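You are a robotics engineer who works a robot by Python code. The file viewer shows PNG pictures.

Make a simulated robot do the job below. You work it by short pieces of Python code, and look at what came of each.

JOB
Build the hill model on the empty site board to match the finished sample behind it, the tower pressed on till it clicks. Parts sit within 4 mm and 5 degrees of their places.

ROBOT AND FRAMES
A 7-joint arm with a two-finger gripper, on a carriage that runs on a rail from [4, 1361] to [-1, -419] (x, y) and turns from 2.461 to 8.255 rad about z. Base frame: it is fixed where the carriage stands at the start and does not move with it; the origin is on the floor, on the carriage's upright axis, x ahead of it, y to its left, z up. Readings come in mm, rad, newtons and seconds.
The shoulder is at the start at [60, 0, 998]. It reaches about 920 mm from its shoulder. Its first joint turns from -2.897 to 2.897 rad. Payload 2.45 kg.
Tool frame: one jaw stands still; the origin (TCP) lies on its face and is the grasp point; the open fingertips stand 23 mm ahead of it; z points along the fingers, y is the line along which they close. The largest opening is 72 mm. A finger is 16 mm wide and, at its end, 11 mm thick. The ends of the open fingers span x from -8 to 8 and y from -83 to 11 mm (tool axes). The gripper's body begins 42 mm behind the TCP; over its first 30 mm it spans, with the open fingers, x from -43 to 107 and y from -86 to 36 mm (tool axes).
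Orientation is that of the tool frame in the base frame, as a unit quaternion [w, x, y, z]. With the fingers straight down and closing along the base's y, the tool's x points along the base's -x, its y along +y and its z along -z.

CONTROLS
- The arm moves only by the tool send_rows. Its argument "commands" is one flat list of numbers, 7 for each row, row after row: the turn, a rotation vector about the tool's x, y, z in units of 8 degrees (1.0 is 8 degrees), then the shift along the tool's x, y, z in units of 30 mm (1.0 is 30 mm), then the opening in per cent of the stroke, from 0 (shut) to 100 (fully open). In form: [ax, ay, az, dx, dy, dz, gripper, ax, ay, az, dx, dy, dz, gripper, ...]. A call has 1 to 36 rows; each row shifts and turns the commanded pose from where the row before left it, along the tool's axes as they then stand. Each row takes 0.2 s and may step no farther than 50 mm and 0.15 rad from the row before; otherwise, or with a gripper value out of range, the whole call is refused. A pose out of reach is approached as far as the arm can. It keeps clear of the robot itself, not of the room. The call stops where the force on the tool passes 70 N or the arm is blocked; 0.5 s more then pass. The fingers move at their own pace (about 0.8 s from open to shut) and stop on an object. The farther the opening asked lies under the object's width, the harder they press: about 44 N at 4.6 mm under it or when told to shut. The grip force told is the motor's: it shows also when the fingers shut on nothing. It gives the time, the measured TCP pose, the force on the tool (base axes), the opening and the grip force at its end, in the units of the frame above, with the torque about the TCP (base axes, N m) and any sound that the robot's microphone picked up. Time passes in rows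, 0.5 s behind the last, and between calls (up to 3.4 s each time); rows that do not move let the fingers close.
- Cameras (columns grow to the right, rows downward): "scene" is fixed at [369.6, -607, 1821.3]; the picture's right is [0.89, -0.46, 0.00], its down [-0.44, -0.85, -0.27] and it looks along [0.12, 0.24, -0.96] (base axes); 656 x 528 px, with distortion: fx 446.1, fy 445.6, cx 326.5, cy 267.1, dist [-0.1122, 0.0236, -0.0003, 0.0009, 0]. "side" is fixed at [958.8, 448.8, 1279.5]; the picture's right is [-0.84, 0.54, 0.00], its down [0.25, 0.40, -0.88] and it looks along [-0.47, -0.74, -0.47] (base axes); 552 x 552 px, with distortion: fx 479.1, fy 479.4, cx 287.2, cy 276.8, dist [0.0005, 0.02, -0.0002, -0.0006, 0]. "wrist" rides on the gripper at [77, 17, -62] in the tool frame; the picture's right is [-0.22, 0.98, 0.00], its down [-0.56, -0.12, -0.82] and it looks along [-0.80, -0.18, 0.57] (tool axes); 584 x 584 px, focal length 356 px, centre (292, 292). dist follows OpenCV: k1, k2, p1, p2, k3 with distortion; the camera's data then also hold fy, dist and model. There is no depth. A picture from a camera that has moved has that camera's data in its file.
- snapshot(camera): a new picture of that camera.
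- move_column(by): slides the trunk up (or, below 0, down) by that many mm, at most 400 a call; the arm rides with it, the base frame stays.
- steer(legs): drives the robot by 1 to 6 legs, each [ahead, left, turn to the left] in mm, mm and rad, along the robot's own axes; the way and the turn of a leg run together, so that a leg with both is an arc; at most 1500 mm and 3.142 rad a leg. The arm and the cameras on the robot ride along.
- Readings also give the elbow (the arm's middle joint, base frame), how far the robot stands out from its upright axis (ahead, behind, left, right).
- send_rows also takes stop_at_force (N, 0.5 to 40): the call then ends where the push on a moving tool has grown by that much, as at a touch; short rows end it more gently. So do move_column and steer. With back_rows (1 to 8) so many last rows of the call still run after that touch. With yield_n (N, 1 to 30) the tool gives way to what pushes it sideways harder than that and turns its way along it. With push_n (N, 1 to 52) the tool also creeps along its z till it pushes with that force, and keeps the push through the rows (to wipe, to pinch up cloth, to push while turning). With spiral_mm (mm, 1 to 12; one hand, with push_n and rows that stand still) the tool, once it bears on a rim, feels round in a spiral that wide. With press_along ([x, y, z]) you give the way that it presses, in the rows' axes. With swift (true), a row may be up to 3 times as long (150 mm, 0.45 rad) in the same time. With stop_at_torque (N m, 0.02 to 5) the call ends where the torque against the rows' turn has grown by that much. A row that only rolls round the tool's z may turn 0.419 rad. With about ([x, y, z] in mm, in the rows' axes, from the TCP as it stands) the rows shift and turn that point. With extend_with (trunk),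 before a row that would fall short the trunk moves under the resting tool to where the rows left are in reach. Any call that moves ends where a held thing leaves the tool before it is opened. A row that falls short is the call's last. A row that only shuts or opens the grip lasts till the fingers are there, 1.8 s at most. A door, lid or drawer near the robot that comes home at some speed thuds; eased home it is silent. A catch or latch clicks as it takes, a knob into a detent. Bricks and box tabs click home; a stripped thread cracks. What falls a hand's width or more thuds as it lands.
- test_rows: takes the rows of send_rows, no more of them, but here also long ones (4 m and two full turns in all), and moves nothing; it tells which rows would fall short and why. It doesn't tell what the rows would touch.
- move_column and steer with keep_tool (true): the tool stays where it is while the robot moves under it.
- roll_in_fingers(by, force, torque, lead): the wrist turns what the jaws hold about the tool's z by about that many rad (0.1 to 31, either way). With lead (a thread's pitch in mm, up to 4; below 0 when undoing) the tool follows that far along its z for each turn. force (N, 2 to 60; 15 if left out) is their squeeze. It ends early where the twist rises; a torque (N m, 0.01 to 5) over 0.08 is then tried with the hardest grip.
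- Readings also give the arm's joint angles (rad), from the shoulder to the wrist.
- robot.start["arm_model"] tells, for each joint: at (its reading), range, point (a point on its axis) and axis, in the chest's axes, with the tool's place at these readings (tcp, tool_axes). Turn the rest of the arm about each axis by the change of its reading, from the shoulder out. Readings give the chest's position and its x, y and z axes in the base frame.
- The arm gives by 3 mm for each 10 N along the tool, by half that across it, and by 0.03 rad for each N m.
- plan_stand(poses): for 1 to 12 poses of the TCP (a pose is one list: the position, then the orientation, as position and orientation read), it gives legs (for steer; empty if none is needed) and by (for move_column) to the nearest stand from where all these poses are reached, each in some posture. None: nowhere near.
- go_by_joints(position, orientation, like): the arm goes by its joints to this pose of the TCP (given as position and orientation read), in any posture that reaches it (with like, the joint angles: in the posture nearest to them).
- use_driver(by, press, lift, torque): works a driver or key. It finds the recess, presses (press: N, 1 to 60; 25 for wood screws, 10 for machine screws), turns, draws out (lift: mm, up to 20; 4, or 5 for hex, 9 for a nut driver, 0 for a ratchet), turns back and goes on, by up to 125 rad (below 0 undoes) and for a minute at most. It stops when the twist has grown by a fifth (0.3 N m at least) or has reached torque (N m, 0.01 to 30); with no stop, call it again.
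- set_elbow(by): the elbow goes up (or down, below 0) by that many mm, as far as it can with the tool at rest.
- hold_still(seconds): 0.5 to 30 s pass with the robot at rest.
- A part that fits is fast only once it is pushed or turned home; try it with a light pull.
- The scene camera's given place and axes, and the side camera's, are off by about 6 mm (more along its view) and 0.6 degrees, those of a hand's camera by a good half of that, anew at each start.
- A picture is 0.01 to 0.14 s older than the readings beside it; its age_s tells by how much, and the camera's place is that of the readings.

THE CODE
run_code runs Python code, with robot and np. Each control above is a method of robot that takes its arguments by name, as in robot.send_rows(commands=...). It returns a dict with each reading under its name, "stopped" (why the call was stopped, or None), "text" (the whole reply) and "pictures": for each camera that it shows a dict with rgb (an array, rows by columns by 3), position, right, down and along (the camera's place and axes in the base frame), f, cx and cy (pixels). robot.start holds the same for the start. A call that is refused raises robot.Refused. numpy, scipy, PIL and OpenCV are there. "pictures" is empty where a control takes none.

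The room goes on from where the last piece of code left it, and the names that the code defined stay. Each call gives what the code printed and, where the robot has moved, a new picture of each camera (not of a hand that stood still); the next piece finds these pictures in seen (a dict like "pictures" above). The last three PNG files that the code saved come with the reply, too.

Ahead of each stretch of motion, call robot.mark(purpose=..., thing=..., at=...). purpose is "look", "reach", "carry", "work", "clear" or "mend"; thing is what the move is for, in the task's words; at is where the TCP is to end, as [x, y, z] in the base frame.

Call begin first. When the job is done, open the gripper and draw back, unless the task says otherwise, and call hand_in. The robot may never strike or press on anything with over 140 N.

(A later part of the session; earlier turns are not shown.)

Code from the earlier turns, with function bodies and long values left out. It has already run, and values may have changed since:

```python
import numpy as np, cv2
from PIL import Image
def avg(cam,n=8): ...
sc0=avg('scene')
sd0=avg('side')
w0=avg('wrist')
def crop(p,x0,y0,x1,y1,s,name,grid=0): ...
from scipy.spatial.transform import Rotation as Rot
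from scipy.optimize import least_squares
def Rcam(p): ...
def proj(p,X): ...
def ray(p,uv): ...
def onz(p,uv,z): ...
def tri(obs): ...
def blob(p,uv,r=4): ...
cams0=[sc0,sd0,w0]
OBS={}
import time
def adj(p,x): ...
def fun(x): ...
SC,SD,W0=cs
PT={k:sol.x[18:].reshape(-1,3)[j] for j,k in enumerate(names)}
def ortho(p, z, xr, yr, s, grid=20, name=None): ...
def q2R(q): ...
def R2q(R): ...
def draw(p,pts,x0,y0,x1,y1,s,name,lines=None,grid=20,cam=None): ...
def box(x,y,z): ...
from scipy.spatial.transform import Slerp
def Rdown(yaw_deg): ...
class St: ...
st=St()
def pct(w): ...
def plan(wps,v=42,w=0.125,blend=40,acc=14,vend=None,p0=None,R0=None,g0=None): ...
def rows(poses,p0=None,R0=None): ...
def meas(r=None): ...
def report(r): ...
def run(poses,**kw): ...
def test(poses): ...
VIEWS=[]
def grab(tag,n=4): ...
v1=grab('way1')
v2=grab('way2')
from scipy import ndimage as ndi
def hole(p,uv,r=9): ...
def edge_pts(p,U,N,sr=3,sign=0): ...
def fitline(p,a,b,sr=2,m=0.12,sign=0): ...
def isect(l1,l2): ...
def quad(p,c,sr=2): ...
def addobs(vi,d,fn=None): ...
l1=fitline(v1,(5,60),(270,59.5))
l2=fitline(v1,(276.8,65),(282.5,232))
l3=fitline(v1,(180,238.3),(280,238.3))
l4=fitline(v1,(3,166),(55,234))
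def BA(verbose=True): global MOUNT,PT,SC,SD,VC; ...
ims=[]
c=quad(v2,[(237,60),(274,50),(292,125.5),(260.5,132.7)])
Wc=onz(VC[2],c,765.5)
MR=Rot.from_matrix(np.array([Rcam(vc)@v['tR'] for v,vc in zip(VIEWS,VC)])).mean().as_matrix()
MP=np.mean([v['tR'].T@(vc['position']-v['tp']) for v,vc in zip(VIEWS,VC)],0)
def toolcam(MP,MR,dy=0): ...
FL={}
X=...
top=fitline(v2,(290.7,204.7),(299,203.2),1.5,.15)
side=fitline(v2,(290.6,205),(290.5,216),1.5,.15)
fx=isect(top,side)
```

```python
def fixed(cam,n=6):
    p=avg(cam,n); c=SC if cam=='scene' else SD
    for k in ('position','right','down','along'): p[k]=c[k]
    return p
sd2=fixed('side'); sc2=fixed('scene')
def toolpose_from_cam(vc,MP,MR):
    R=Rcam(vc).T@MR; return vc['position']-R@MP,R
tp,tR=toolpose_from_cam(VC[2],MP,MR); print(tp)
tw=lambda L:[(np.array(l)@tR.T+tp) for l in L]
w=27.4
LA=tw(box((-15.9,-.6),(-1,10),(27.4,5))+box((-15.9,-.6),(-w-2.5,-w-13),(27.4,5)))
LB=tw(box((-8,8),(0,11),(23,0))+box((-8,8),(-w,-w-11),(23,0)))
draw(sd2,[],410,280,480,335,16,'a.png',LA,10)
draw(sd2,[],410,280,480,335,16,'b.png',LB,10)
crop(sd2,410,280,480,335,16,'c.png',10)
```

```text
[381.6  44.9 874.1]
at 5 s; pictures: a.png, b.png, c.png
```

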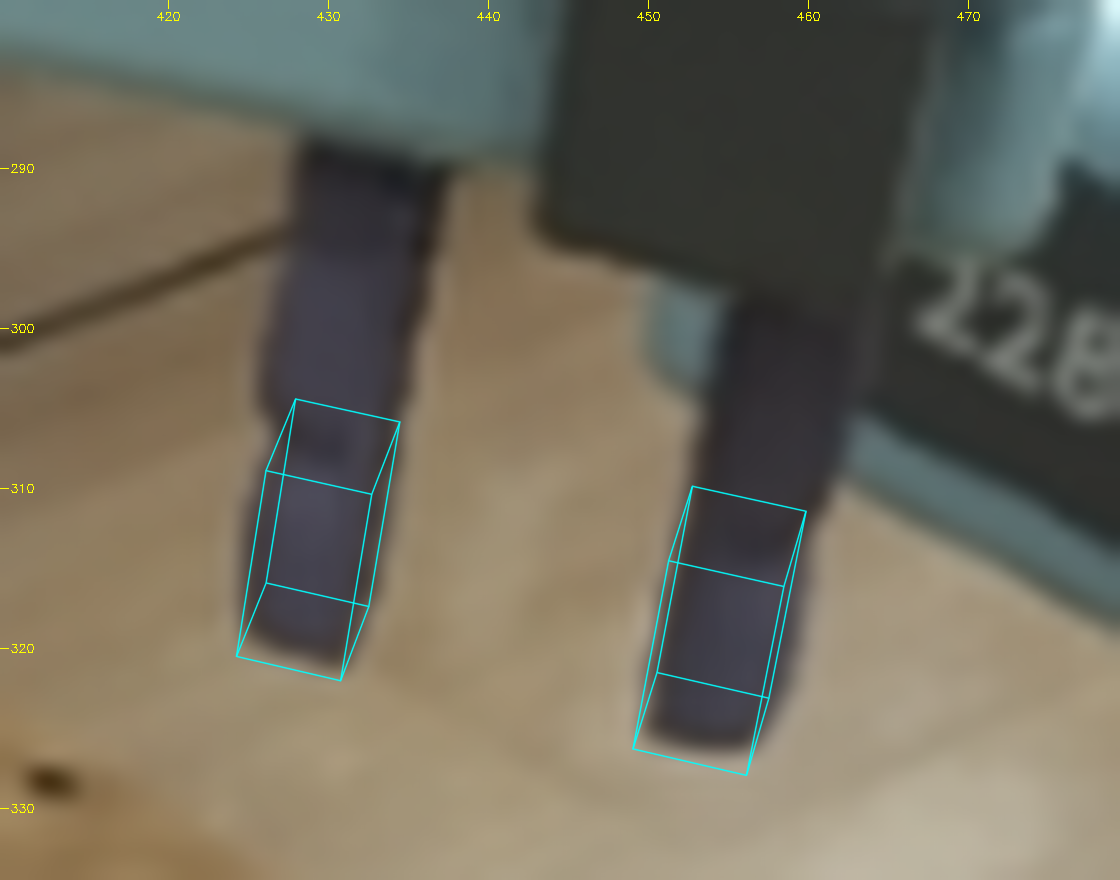

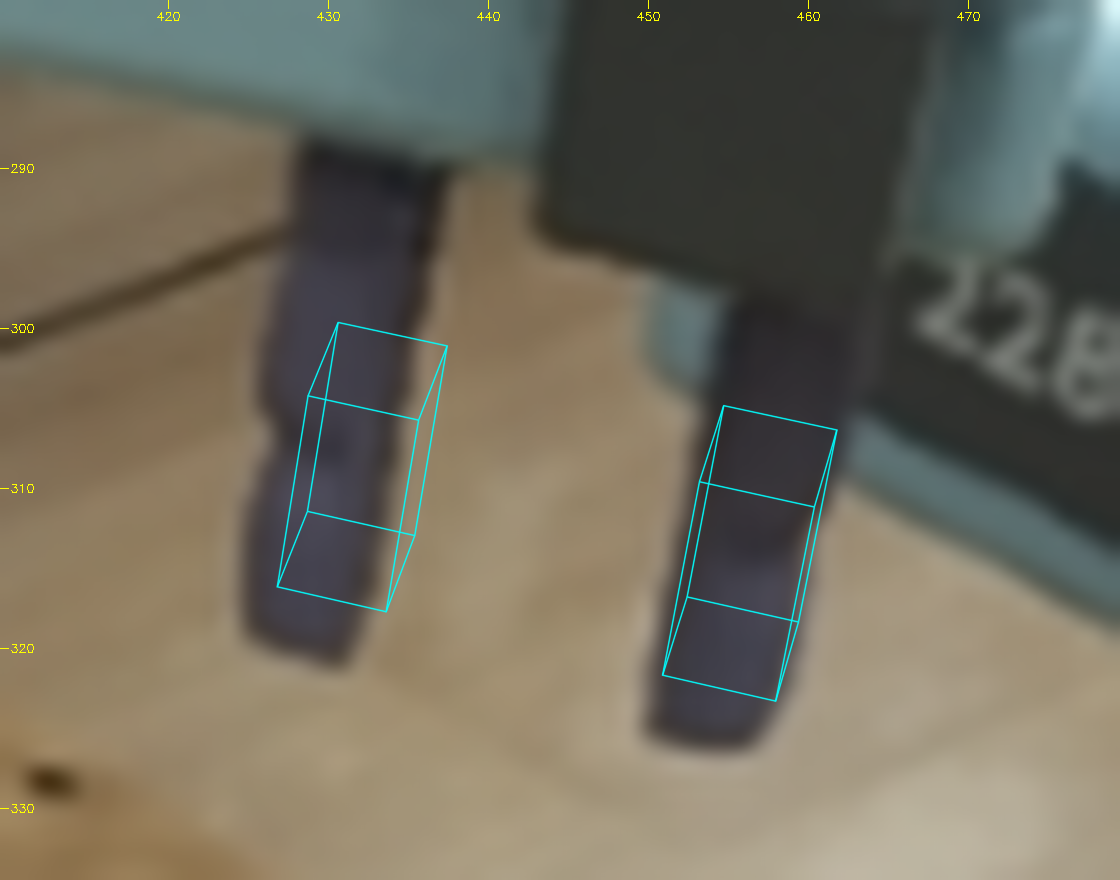

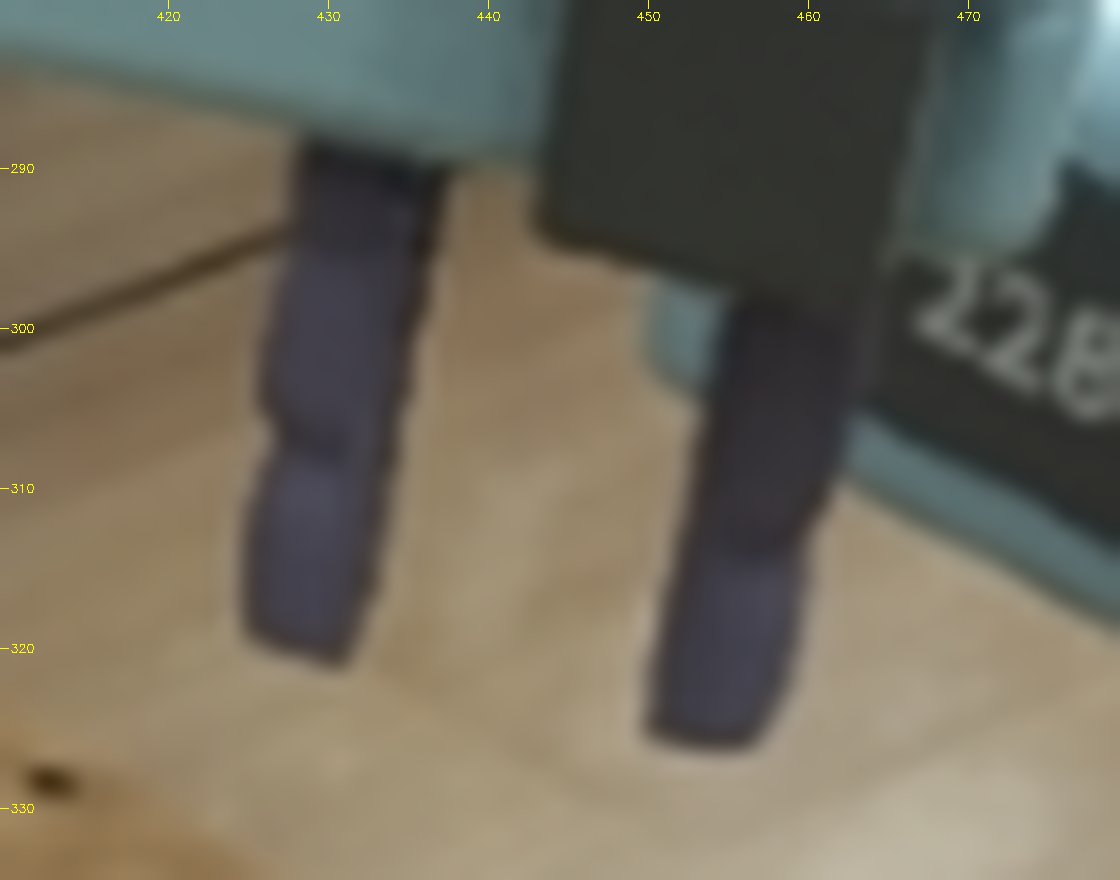

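```python
MPf=MP-np.array([-8.0,-1.7,4.2]); print(MPf)
MRAW=np.mean([v['tR'].T@(v['position']-v['tp']) for v in VIEWS],0); print(MRAW)
def BA(verbose=True,msig=1.5):
    global PT,SC,SD,VC,MOUNT
    names=[k for k in OBS if len(OBS[k])>1]; raw=[sc0,sd0]+VIEWS[:max(max(o) for o in OBS.values())-1]; nv=len(raw)
    X0=np.array([PT[k] if k in PT else tri([(raw[i],uv) for i,uv in OBS[k].items()])[0] for k in names])
    gs=[[j for j,k in enumerate(names) if k[0] in s] for s in ('r','P','BS','n')]
    per=[[(j,OBS[k][i]) for j,k in enumerate(names) if i in OBS[k]] for i in range(nv)]
    def cams(x):
        out=[adj(raw[i],x[6*i:6*i+6]) for i in range(2)]; m=x[6*nv:6*nv+6]
        for i in range(2,nv):
            R=raw[i]['tR']; out.append(adj(raw[i],x[6*i:6*i+6]+np.r_[R@m[:3],R@m[3:]]))
        return out
    def fun(x):
        cs=cams(x); X=x[6*nv+6:].reshape(-1,3); r=[]
        for i in range(nv):
            if per[i]: r.append(((proj(cs[i],X[[j for j,_ in per[i]]])-[u for _,u in per[i]])/(0.2 if i<2 else .25)).ravel())
            a,b=(12,.01) if i<2 else (.7,.002); r+=[x[6*i:6*i+3]/a,x[6*i+3:6*i+6]/b]
        r+=[(x[6*nv:6*nv+3]-(MPf-MRAW))/msig,x[6*nv+3:6*nv+6]/.005]
        for g in gs: r.append((X[g,2]-X[g,2].mean())/.2)
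        r.append(np.array([np.linalg.norm(X[names.index('Bbl')]-X[names.index('Bbr')])-250,np.linalg.norm(X[names.index('Bbl')]-X[names.index('Bfl')])-180])/.3)
        return np.concatenate(r)
    sol=least_squares(fun,np.r_[np.zeros(6*nv+6),X0.ravel()],loss='soft_l1',x_scale='jac'); x=sol.x
    cs=cams(x); SC,SD=cs[:2]; VC=cs[2:]; MOUNT=x[6*nv:6*nv+6]
    PT={k:x[6*nv+6:].reshape(-1,3)[j] for j,k in enumerate(names)}
    for i in range(nv+1): print(i,x[6*i:6*i+3],np.degrees(x[6*i+3:6*i+6]).round(2).tolist())
    print('cost',sol.cost)
    if verbose:
        for k in names: print(k,PT[k],{i:np.round(proj(cs[i],PT[k])[0]-uv,1).tolist() for i,uv in OBS[k].items()})
BA(False)
for k in ('Bfl','Bbl','Bbr','Bfr','P1a','P1b','r1','r4','r8'): print(k,PT[k])
MR=Rot.from_matrix(np.array([Rcam(vc)@v['tR'] for v,vc in zip(VIEWS,VC)])).mean().as_matrix()
for v,vc in zip(VIEWS,VC):
    tp,tR=toolpose_from_cam(vc,MPf,MR); print(tp,v['tp'],tp-v['tp'])
ZP=PT['P1a'][2]
Wc=onz(VC[2],c,ZP); print(Wc, Wc.mean(0), st.p)
```

```text
[ 86.1  19.6 -69.1]
[ 76.4  15.2 -63.7]
0 [ 6.5 -2.5 -9.4] [-0.64, -0.36, -0.44]
1 [-3.1 -1.   1.4] [-0.32, 0.18, -0.42]
2 [-0.1 -0.8 -0.1] [-0.0, -0.02, -0.07]
3 [0.3 0.3 0.1] [-0.01, 0.04, 0.03]
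4 [-0.2  0.3  0.1] [0.01, -0.02, 0.01]
5 [ 8.5  4.3 -5.4] [0.01, 0.01, 0.21]
cost 26.221520379249828
Bfl [ 329.5 -214.9  776.5]
Bbl [ 509.4 -215.   776.5]
Bbr [ 509.  -464.9  776.4]
Bfr [ 329.6 -464.4  776.5]
P1a [ 463.5 -130.   770.8]
P1b [447.3 -97.6 770.9]
r1 [ 571.8 -152.1  756.9]
r4 [ 571.4 -278.2  756.9]
r8 [ 617.5 -278.3  756.9]
[ 177.9 -393.6 1065.1] [ 176.4 -394.  1065. ] [1.5 0.4 0.1]
[ 307.4 -203.5  984.7] [ 305.5 -203.3  984.7] [ 1.9 -0.2 -0. ]
[382.7  46.2 874.4] [382.   46.  874.2] [0.7 0.2 0.2]
[[372.2  16.9 770.8]
 [363.3  31.2 770.8]
 [392.9  49.6 770.8]
 [401.8  35.3 770.8]] [382.5  33.3 770.8] [380.6  44.2 875. ]
at 5 s; pictures: none, as the robot has not moved
```

```python
OFF=np.array([2.1,1.8,-0.5])   # seen TCP minus commanded TCP
R1=Rdown(31.9); G1=Wc.mean(0)+R1[:,1]*(8.45+5.5+2.0)+R1[:,0]*4.3; print(G1)
r=run(plan([(G1+[0,0,33]-OFF,R1,pct(10.4))]))
v3=grab('pre1',6)
TC=toolcam(MPf,MR)
def tcam(v): 
    q=dict(v); q.update(TC); return q
def fingers(w,z0=23,z1=10): return box((-8,8),(0,11),(z0,z1))+box((-8,8),(-w,-w-11),(z0,z1))
draw(v3,[],190,90,370,290,6,'a.png',fingers(v3['w']),10,cam=TC)
```

```text
[370.5  44.5 770.8]
t 6.3 pos [369.1  42.8 803.3] err [ 0.7  0.1 -1. ] rot err [-0.03, 0.11, -0.1] w 10.0 gf 0.1 F [0.2, 0.5, 0.1] T [0.01, 0.01, -0.01] stopped None
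   > joints allow a turn about the tool's z of: [5.061, -3.84]
at 6 s; pictures: scene, wrist, side, a.png
```

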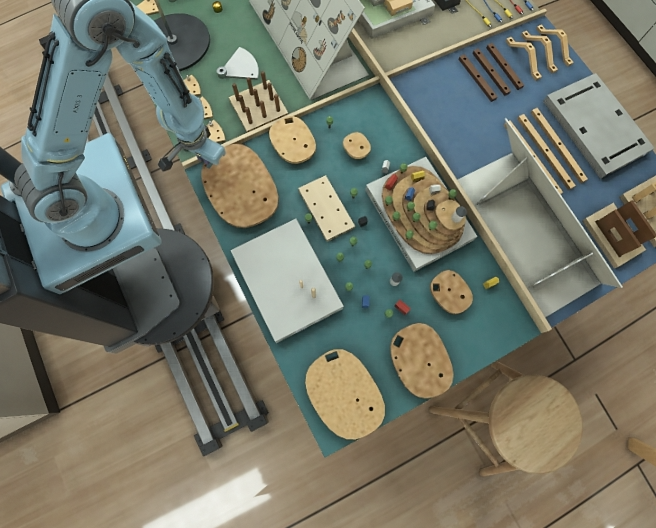

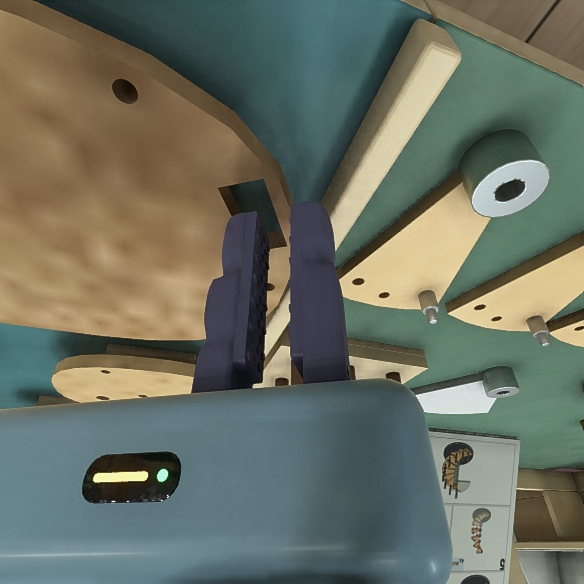

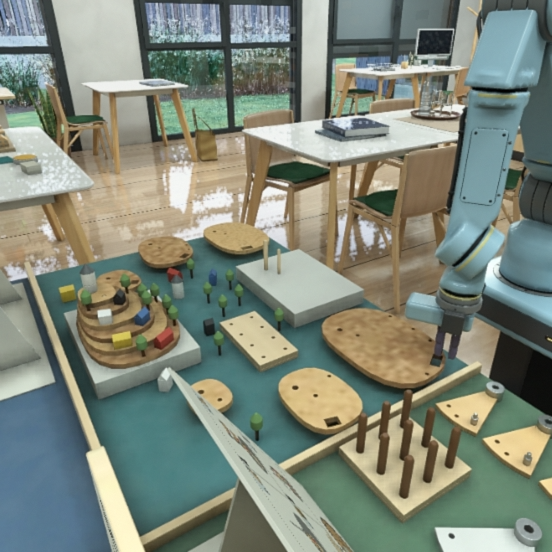

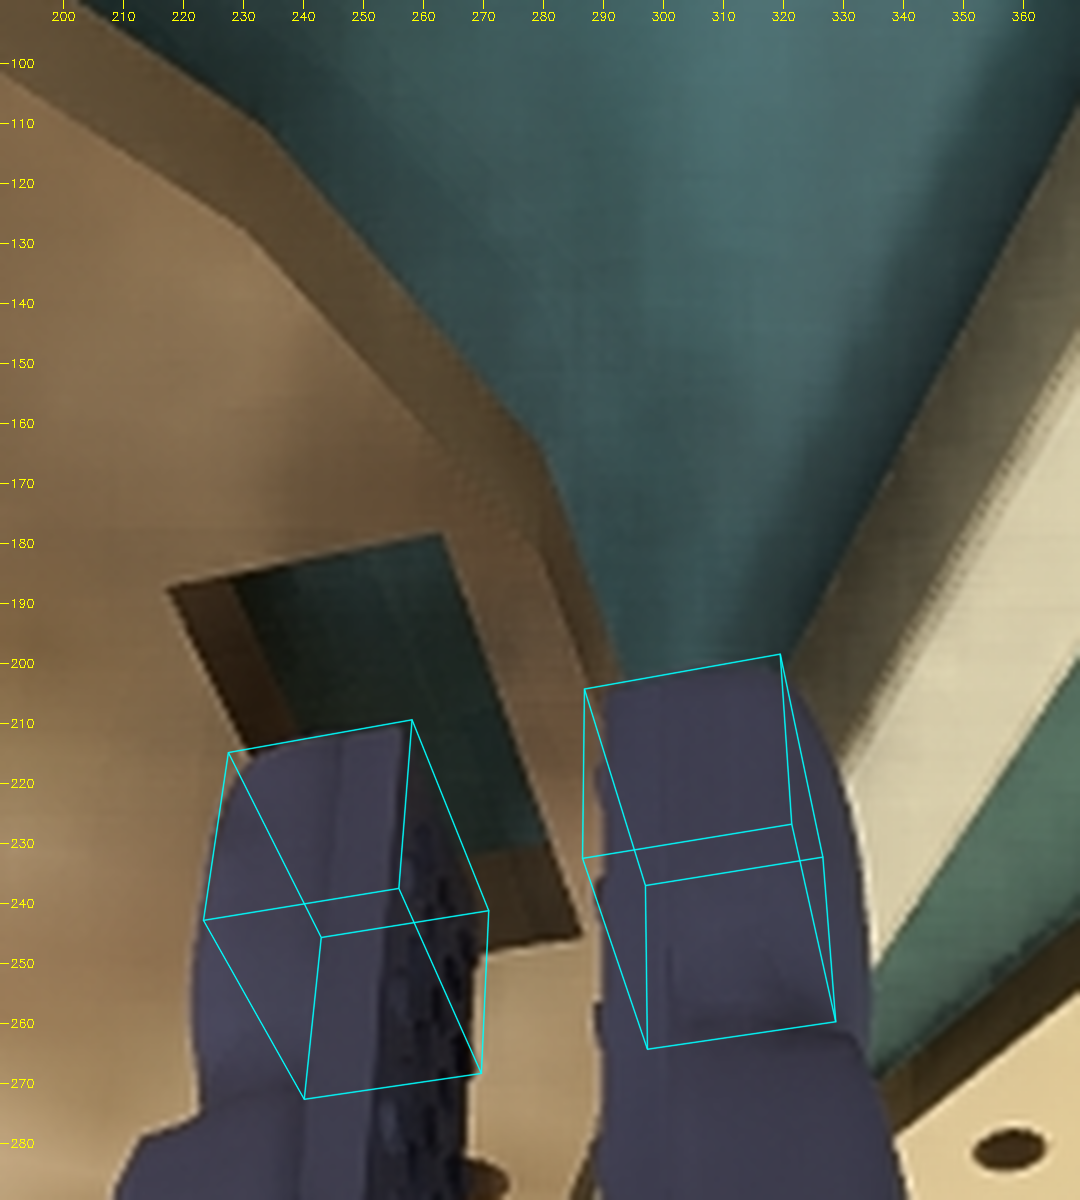

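```python
MPf=np.array([86.1,19.2,-69.1]); TC=toolcam(MPf,MR)
addobs(4,dict(zip(['PW1a','PW1b','PW1c','PW1d'],c)))
lt=fitline(v3,(217,187.5),(263,178.3)); ll=fitline(v3,(217,187.5),(230,214)); lr=fitline(v3,(263,178.3),(286.5,245.3)); lb=fitline(v3,(270,248.3),(286.5,245.3))
addobs(5,{'PW1a':isect(lt,ll),'PW1b':isect(lt,lr),'PW1c':isect(lr,lb)})
addobs(5,{'P1t2':(124.5,90.5)},18)
addobs(5,{'n1':(357.7,281),'n2':(383.5,294.7),'n3':(480,307),'n4':(495.5,317.5),'n5':(579,328)},9)
BA(False)
for k in ['PW1a','PW1b','PW1c','P1t2','n1','n2','n3','n4']: print(k,PT[k],{i:np.round(proj(([SC,SD]+VC)[i],PT[k])[0]-uv,1).tolist() for i,uv in OBS[k].items()})
MR=Rot.from_matrix(np.array([Rcam(vc)@v['tR'] for v,vc in zip(VIEWS,VC)])).mean().as_matrix(); TC=toolcam(MPf,MR)
tp,tR=toolpose_from_cam(VC[3],MPf,MR); print(tp,st.p,tp-st.p,v3['tp'],np.degrees(Rot.from_matrix(tR@st.R.T).as_rotvec()))
for k in ['PW1a','PW1b','PW1c','PW1d','P1a','P1b']: print(k,tR.T@(PT[k]-tp))
```

```text
miss n5
0 [ 5.6 -2.7 -9.3] [-0.62, -0.38, -0.49]
1 [-2.7 -1.2  1.7] [-0.32, 0.19, -0.48]
2 [-0.1 -0.6  0. ] [-0.01, -0.03, -0.06]
3 [0.5 0.5 0.2] [-0.01, 0.03, 0.04]
4 [0.1 0.8 0.3] [0.01, -0.04, 0.02]
5 [-0.7 -0.7 -0.9] [0.01, 0.04, -0.04]
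6 [ 9.   4.3 -5.5] [-0.01, 0.0, 0.27]
cost 28.722939419079726
PW1a [372.1  17.2 771.2] {4: [-0.1, 0.0], 5: [0.0, -0.0]}
PW1b [363.1  31.5 771.1] {4: [0.1, -0.0], 5: [-0.0, 0.0]}
PW1c [392.8  49.8 771.2] {4: [0.1, 0.1], 5: [-0.0, -0.1]}
P1t2 [347.3 -12.4 771.2] {0: [-0.1, 0.0], 1: [-0.1, 0.1], 3: [0.0, 0.1], 5: [0.0, -0.0]}
n1 [431.  105.6 749. ] {4: [-0.0, 0.0], 0: [-0.0, 0.0], 1: [-0.0, 0.0], 5: [0.0, -0.0]}
n2 [438.3 127.  749. ] {4: [-0.0, -0.0], 0: [0.0, -0.0], 1: [0.0, -0.0], 5: [0.0, 0.0]}
n3 [430.5 192.7 749. ] {4: [-0.0, 0.0], 0: [-0.0, 0.1], 5: [0.0, 0.0]}
n4 [438.5 213.8 749. ] {4: [0.0, -0.0], 0: [0.0, -0.0], 5: [-0.0, 0.0]}
[369.6  44.8 804.6] [368.4  42.7 804.3] [1.2 2.  0.3] [369.1  42.8 803.3] [-0.1  0.3 -0.2]
PW1a [ 12.3 -24.8  33.4]
PW1b [12.3 -7.9 33.5]
PW1c [-22.5  -7.9  33.3]
Traceback (most recent call last):
  File "code19", line 12, in <module>
    for k in ['PW1a','PW1b','PW1c','PW1d','P1a','P1b']: print(k,tR.T@(PT[k]-tp))
                                                                      ~~^^^
KeyError: 'PW1d'
at 6 s; pictures: none, as the robot has not moved
```

```python
def line(p,n,R=None,g=None):
    R=st.R if R is None else R; g=st.g if g is None else g
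    sl=Slerp([0,1],Rot.from_matrix(np.array([st.R,R])))
    return [(st.p+(np.array(p)-st.p)*(i+1)/n,sl([(i+1)/n])[0].as_matrix(),g) for i in range(n)]
r=run(line(st.p+[0,0,-22.4]-st.R[:,1]*0.6,5),stop_at_force=8)
if not r['stopped']:
    r=run([(st.p-st.R[:,1]*1.2,st.R,pct(6)),(st.p-st.R[:,1]*1.2,st.R,0.)]+[(st.p-st.R[:,1]*1.2,st.R,0.)]*2)
    vg=grab('grip1')
    robot.mark(purpose='carry',thing='largest hill layer',at=[367.,-238.,790.])
    r=run(line(st.p+[0,0,14],4)+[(st.p+[0,0,14],st.R,0.)]*3)
    vl=grab('lift1'); sd3=fixed('side'); sc3=fixed('scene')
    crop(sd3,300,260,480,410,6,'a.png',10)
    Image.fromarray(np.hstack([vg['rgb'][:400,:400],vl['rgb'][:400,:400]])).resize((1600,800),Image.BICUBIC).save('b.png')
```

```text
t 7.7 pos [368.1  42.9 782.4] err [-0.6  0.7  0.5] rot err [-0.03, 0.11, -0.1] w 10.0 gf 0.0 F [-0.2, -1.1, 0.1] T [-0.02, 0.0, 0.0] stopped None
   > joints allow a turn about the tool's z of: [4.712, -4.363]
t 8.9 pos [368.5  41.5 781.6] err [-0.8  0.3 -0.3] rot err [0.05, 0.25, -0.1] w 5.6 gf 43.1 F [0.6, -0.5, -0.6] T [0.0, -0.03, 0.03] stopped None
   > mean force: [0.28, 0.01, -0.4]
   > joints allow a turn about the tool's z of: [4.712, -4.363]
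t 10.4 pos [369.1  40.7 795.8] err [-0.2 -0.5 -0.1] rot err [0.0, 0.0, -0.21] w 5.6 gf 43.1 F [1.2, 0.4, -1.2] T [0.08, 0.05, -0.01] stopped None
   > mean force: [0.04, 0.37, -1.02]
   > joints allow a turn about the tool's z of: [6.283, -5.411]
at 10 s; pictures: scene, wrist, side, a.png, b.png
```

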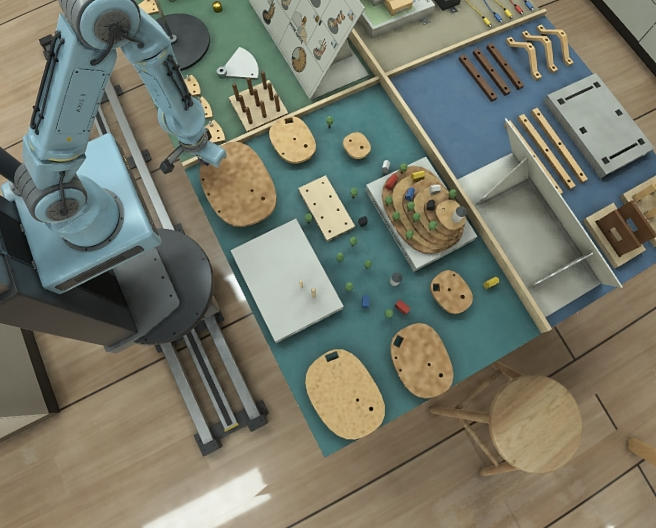

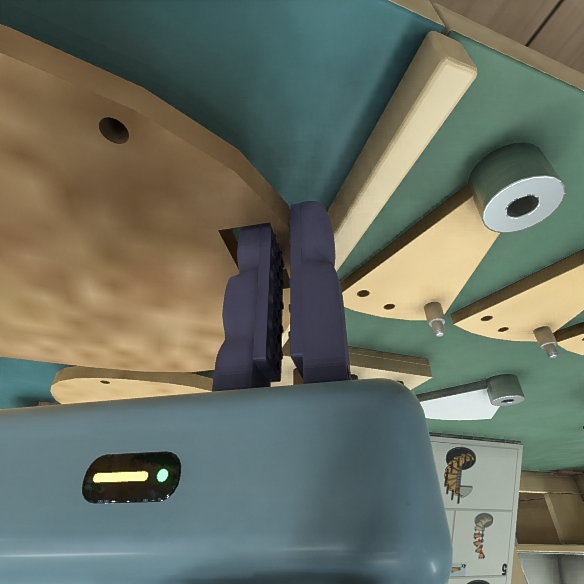

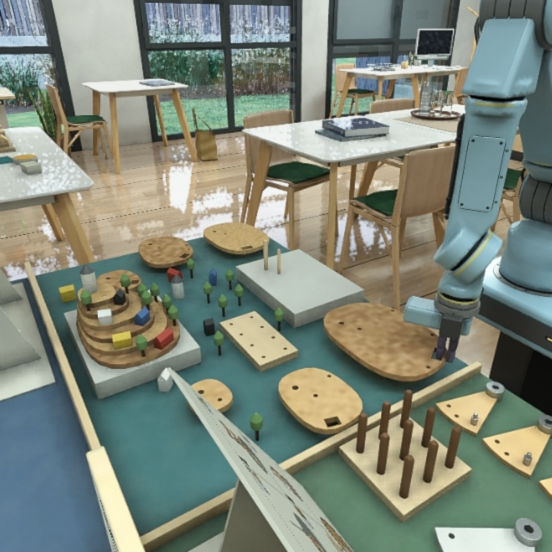

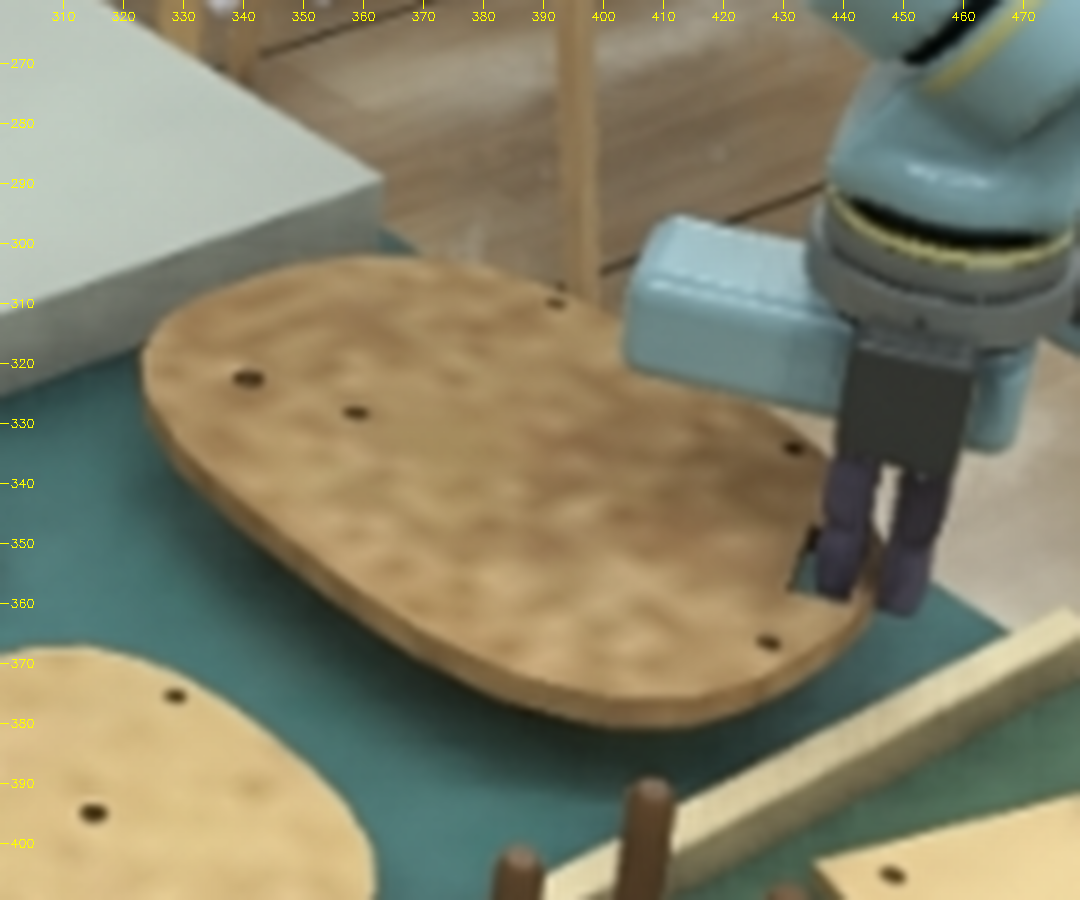

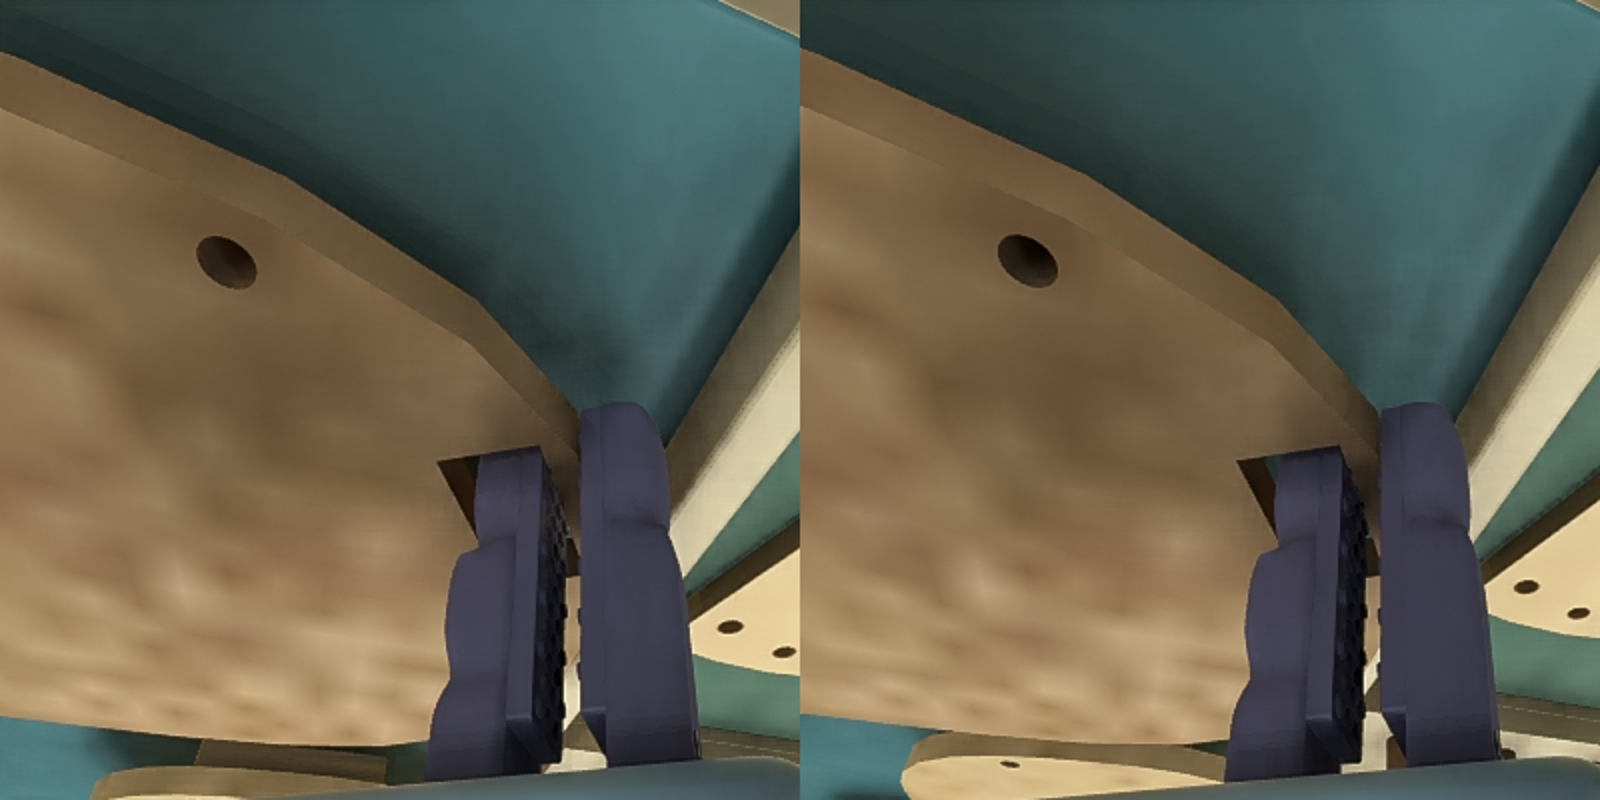

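```python
def cyl_edges(p,x,y,r,zs):
    d=np.array([x,y])-p['position'][:2]; D=np.linalg.norm(d); d/=D; n=np.array([-d[1],d[0]]); out=[]
    for s in (-1,1):
        e=np.array([x,y])+s*n*r*np.sqrt(1-(r/D)**2)-d*r*r/D
        out.append(np.c_[np.tile(e,(len(zs),1)),zs])
    return out
def fit_edges(model,x0,views,iters=(2.5,1.5,1.0),prior=None,verbose=False):
    """model(x,p) -> list of 3D polylines (samples) for view p"""
    x=np.array(x0,float)
    for sr in iters:
        D=[]
        for p in views:
            Ls=model(x,p); U=[proj(p,L) for L in Ls]
            T=np.vstack([np.gradient(u,axis=0) for u in U]); T/=np.linalg.norm(T,axis=1)[:,None]+1e-9; N=np.c_[-T[:,1],T[:,0]]
            E,w=edge_pts(p,np.vstack(U),N,sr); D.append((E,N,np.clip(w/6,0,1)*p.get('wt',1)))
        def f(x):
            r=[((proj(p,np.vstack(model(x,p)))-E)*N).sum(1)*w for p,(E,N,w) in zip(views,D)]
            if prior is not None: r.append(prior(x))
            return np.concatenate(r)
        s=least_squares(f,x,loss='cauchy',f_scale=.4,x_scale='jac'); x=s.x
    if verbose: print('median res',np.median(np.abs(s.fun)).round(2))
    return x
ZB=np.mean([PT[k][2] for k in ('Bfl','Bbl','Bbr','Bfr')]); ZP=PT['P1a'][2]; print(ZB,ZP)
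PEG={}
for n,x0,zt,vs in (('a',(458.3,-411.5,4.5),848,[VC[1],SD,SC]),('b',(442.8,-379,3),835,[VC[1],VC[0],SD,SC])):
    m=lambda x,p:cyl_edges(p,x[0],x[1],x[2],np.linspace(ZB+5,zt-6,25))
    x=fit_edges(m,x0,vs,(3,2,1.5,1),verbose=True); PEG[n]=x; print(n,x.round(2).tolist())
    print('   ',fit_edges(m,x,vs[:-1],(1,1)).round(2).tolist(),fit_edges(m,x,[SD,SC],(1,1)).round(2).tolist())
d=PEG['b'][:2]-PEG['a'][:2]; print(np.linalg.norm(d),np.degrees(np.arctan2(d[1],d[0])))
def circ(x,y,z,r,n=40): a=np.linspace(0,2*np.pi,n); return np.c_[x+r*np.cos(a),y+r*np.sin(a),np.full(n,z)]
L=[circ(*PEG['a'][:2],z,PEG['a'][2]) for z in (ZB,ZB+72)]+[circ(*PEG['b'][:2],z,PEG['b'][2]) for z in (ZB,ZB+60)]
draw(VC[1],[],40,175,130,275,11,'a.png',L,10)
draw(SD,[],250,230,295,280,20,'b.png',L,10)
for n in 'ab':
    m=lambda x,p:[circ(x[0],x[1],ZP,x[2])]
    print(n,fit_edges(m,[*PT['P1'+n][:2],5 if n=='a' else 3.8],[VC[1],VC[0]]).round(2).tolist(),PT['P1'+n])
print(fit_edges(m,[*PT['P1t2'][:2],3],[VC[3]]).round(2).tolist())
```

```text
776.7568999272983 771.1236367138233
median res 0.13
a [457.92, -410.78, 4.95]
    [457.85, -410.73, 4.91] [458.09, -410.42, 5.09]
median res 0.13
b [443.02, -377.8, 3.39]
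    [443.06, -377.82, 3.37] [442.66, -378.92, 3.84]
36.18889364559661 114.30473938589829
a [463.3, -129.86, 5.04] [ 463.3 -129.9  771.1]
b [447.3, -97.38, 3.55] [447.1 -97.4 771.2]
[347.56, -12.44, 3.35]
at 10 s; pictures: a.png, b.png
```

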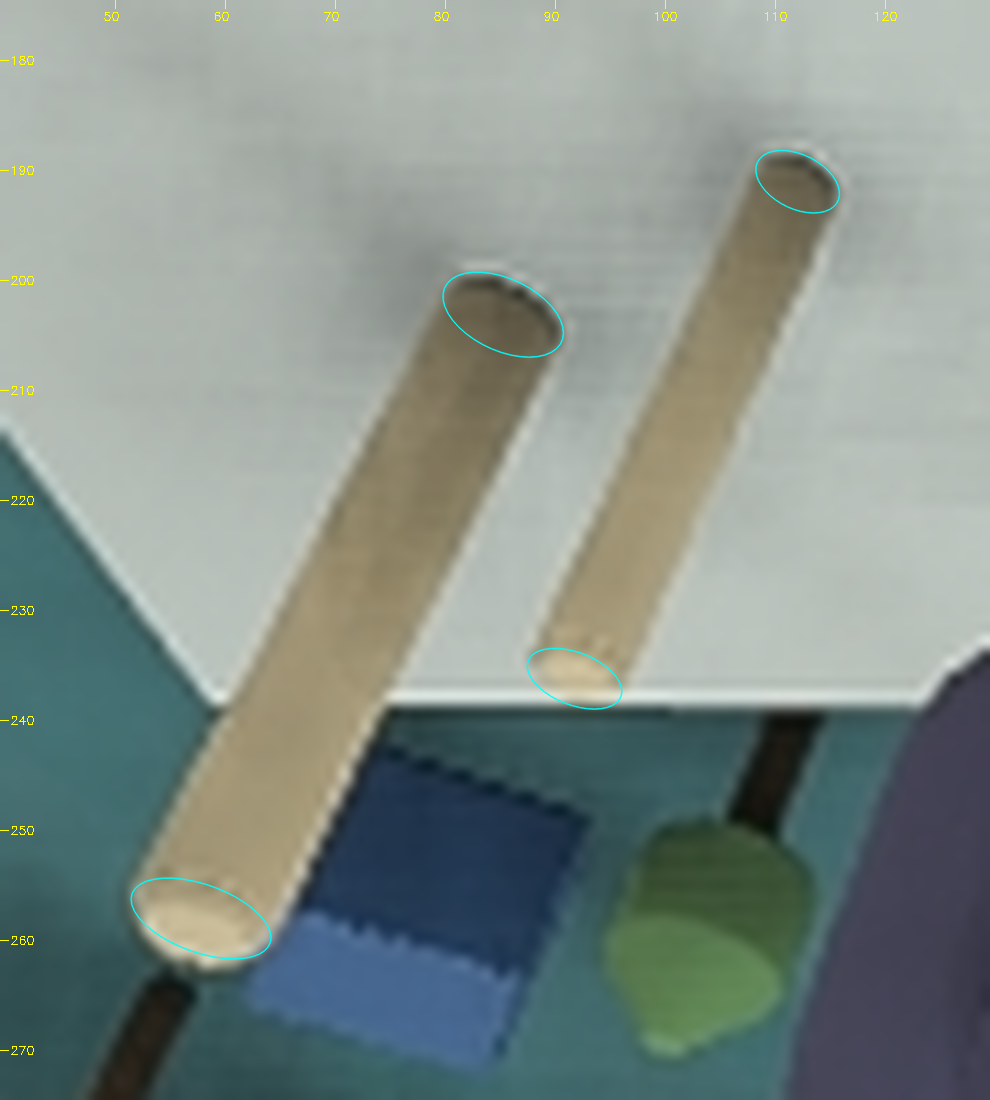

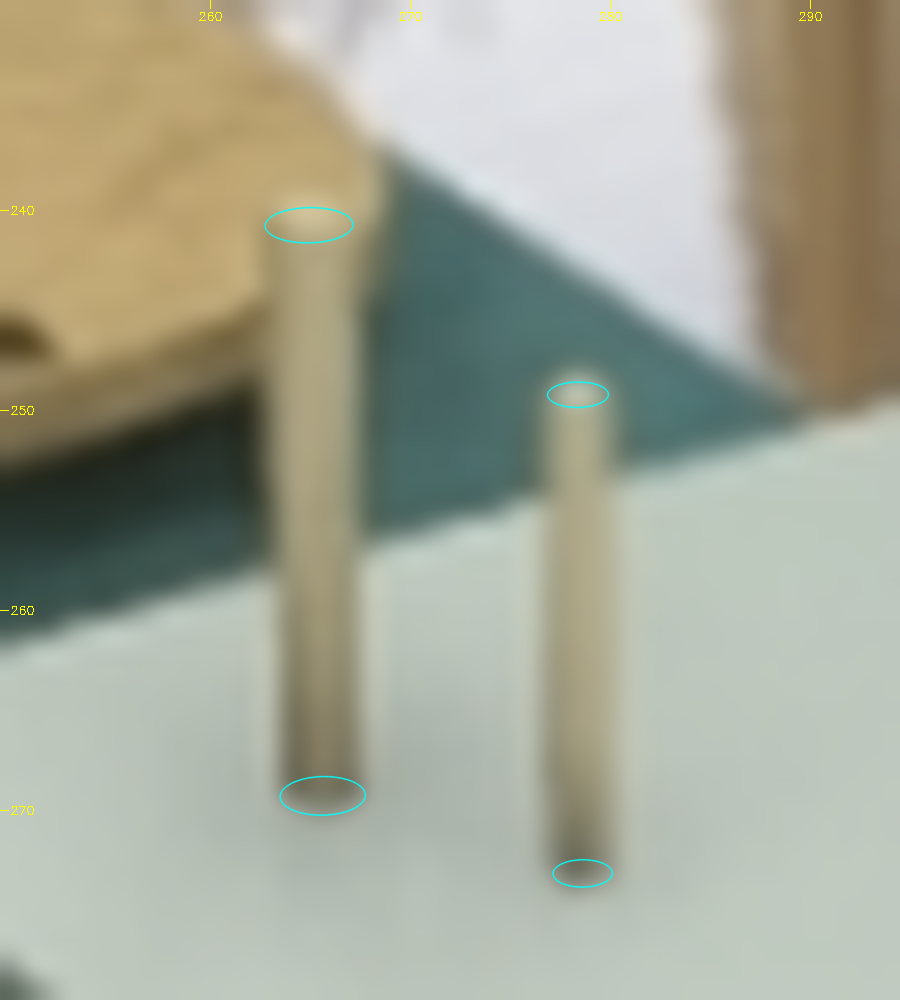

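```python
def grid_uv(p,X): 
    uv=proj(p,X.reshape(-1,3)).astype(np.float32); return uv.reshape(*X.shape[:-1],2)
def samp(p,X,im=None):
    uv=grid_uv(p,X); im=p['f32'] if im is None else im
    return cv2.remap(im.astype(np.float32),uv[...,0],uv[...,1],cv2.INTER_CUBIC,borderValue=0)
PL={}
def make_plate(n,ctr,half,step=1.0):
    xs=np.arange(ctr[0]-half[0],ctr[0]+half[0],step); ys=np.arange(ctr[1]-half[1],ctr[1]+half[1],step)
    XX,YY=np.meshgrid(xs,ys,indexing='ij'); X=np.stack([XX,YY,np.full_like(XX,ZP)],-1)
    im=samp(SC,X); m=(im[...,0]>im[...,1]*1.12)&(im[...,0]>90)&(im[...,2]<im[...,0]*.72)
    m=ndi.binary_opening(m,iterations=3); lab,k=ndi.label(m); m=lab==lab[lab.shape[0]//2,lab.shape[1]//2]
    PL[n]=dict(X=X,mask=m,a=PT['P%da'%n].copy(),b=PT['P%db'%n].copy()); return np.where(m[...,None],im,im*.4)
ims=[make_plate(1,(422,-62),(92,122)),make_plate(2,(414,-643),(85,110)),make_plate(3,(610,-663),(72,92)),make_plate(4,(602,-8),(60,73)),make_plate(5,(757,-556),(52,60)),make_plate(6,(746,-102),(40,46))]
H=max(i.shape[0] for i in ims)
Image.fromarray(np.clip(np.hstack([np.pad(i,((0,H-i.shape[0]),(0,0),(0,0))) for i in ims]),0,255).astype(np.uint8)).save('a.png')
def T_apply(x,c,X): return (X-c)@Rot.from_rotvec(x[3:]).as_matrix().T+c+x[:3]
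def hp(g,m,s1,s2):
    m=m.astype(np.float32); G=lambda a,s:cv2.GaussianBlur(a,(0,0),s)
    return G(g*m,s1)/(G(m,s1)+1e-6)-G(g*m,s2)/(G(m,s2)+1e-6)
def plate_fit(n,pairs,x0,occl=None,er=5,prior=(50,50,50,.05,.05,.1),show=None):
    """pose of plate n (about its hole a) from (reference, current) picture pairs"""
    P=PL[n]; X=P['X']; c=P['a']; x=np.array(x0,float); xp=x.copy()
    m0=ndi.binary_erosion(P['mask'],iterations=er)
    for h,r in ((P['a'],10),(P['b'],8)): m0&=np.linalg.norm(X-h,axis=-1)>r
    lg=lambda im:np.log(np.clip(im[...,0]+im[...,1],5,None)).astype(np.float32)
    for s1 in (3,1.5,1.):
        D=[]
        for ref,cur in pairs:
            a=samp(ref,X); b=samp(cur,T_apply(x,c,X))
            wood=lambda im:(im[...,0]>im[...,1]*1.1)&(im[...,2]<im[...,0]*.75)&(im[...,0]>45)
            m=m0&ndi.binary_erosion(wood(a)&wood(b),iterations=4)
            if m.sum()<200: continue
            A=hp(lg(a),m,s1,7); B=hp(lg(b),m,s1,7); D.append((cur,m,A,A[m].std()/B[m].std()))
        def f(x):
            Y=T_apply(x,c,X)
            return np.concatenate([(hp(lg(samp(cur,Y)),m,s1,7)*k-A)[m][::3]/.01 for cur,m,A,k in D]+[(x-xp)/np.array(prior)*4])
        def jac(x):
            h=np.array([.4,.4,.4,.004,.004,.004]); return np.array([(f(x+np.eye(6)[i]*h[i])-f(x-np.eye(6)[i]*h[i]))/2/h[i] for i in range(6)]).T
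        x=least_squares(f,x,jac=jac,loss='soft_l1',x_scale=[1,1,1,.01,.01,.01],max_nfev=15).x
    Y=T_apply(x,c,X); cc=[np.corrcoef(hp(lg(samp(cur,Y)),m,s1,7)[m],A[m])[0,1].round(2) for cur,m,A,k in D]
    a,b=T_apply(x,c,P['a']),T_apply(x,c,P['b']); d=b-a
    print('a',a.round(2).tolist(),'b',b.round(2).tolist(),'dir %.2f'%np.degrees(np.arctan2(d[1],d[0])),'rot',np.degrees(x[3:]).round(2).tolist(),'corr',cc,[int(d[1].sum()) for d in D])
    return x
t0=time.time()
x1=plate_fit(1,[(SC,sc3_:=fixed('scene')),(SD,sd3_:=fixed('side'))],[-.5,1,13,0,0,0]); print(time.time()-t0)
for k in 'ab':
    X=T_apply(x1,PL[1]['a'],PL[1][k]); print(tri([(p,blob(p,proj(p,X)[0],4 if k=='a' else 3)) for p in (sc3_,sd3_)]))
```

```text
a [458.78, -131.29, 783.64] b [443.29, -98.52, 783.82] dir 115.30 rot [0.26, -0.19, -1.2] corr [np.float64(0.99), np.float64(0.98)] [26876, 27566]
6.495758771896362
(array([ 459.1, -131.1,  783.6]), [[0.0, 0.0], [0.0, -0.0]])
(array([443.5, -98.3, 783.7]), [[-0.1, -0.0], [-0.1, 0.0]])
at 10 s; pictures: a.png
```

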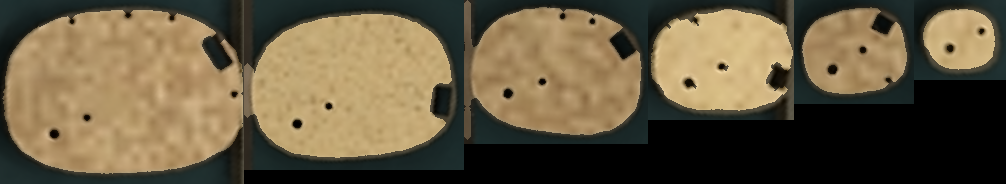

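```python
PEGA=np.array([457.9,-410.8]); PEGB=np.array([443.0,-377.8]); PDIR=114.4
OFF=np.array([1.3,1.0,0.])
def plate_goal(n,x,ztop,gain=1.):
    """commanded pose that puts the held plate level over the pegs; also its new pose parameters"""
    P=PL[n]; a=P['a']+x[:3]; d0=P['b']-P['a']; Rw=Rot.from_euler('z',PDIR-np.degrees(np.arctan2(d0[1],d0[0])),degrees=True)
    dR=(Rw*Rot.from_rotvec(x[3:]).inv()).as_matrix(); at=np.r_[PEGA,ztop]
    p=at+dR@(st.p+OFF-a)-OFF
    return p,dR@st.R,np.r_[at-P['a'],Rw.as_rotvec()]
pg,Rg,xg=plate_goal(1,x1,ZB+74+4+10); print(pg,st.p)
ps=plan([(st.p+[0,-5,50],None,0.),(pg+[0,130,10],Rg,0.),(pg,Rg,0.)],v=32,acc=8,blend=45); print(len(ps))
r=run(ps+[ps[-1]]*2)
def look2(n=6): return fixed('scene',n),fixed('side',n)
cs_,cd_=look2()
x1=plate_fit(1,[(SC,cs_),(SD,cd_)],xg)
crop(cs_,210,170,350,330,6,'a.png',10); crop(cd_,220,190,400,330,6,'b.png',10)
```

```text
[ 371.2 -236.9  876.5] [369.3  41.2 795.9]
14
t 13.8 pos [ 369.6 -236.3  876.7] err [-1.6  0.6  0.2] rot err [-0.02, -0.04, 0.21] w 5.8 gf 43.0 F [0.2, 0.4, -0.6] T [0.1, 0.03, 0.01] stopped None
   > mean force: [-0.04, -0.17, -1.18]
   > joints allow a turn about the tool's z of: [6.283, -2.618]
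a [458.37, -409.76, 865.2] b [443.24, -376.83, 865.42] dir 114.68 rot [0.14, 0.21, -1.82] corr [np.float64(0.98), np.float64(0.97)] [25931, 27541]
at 14 s; pictures: scene, wrist, side, a.png, b.png
```

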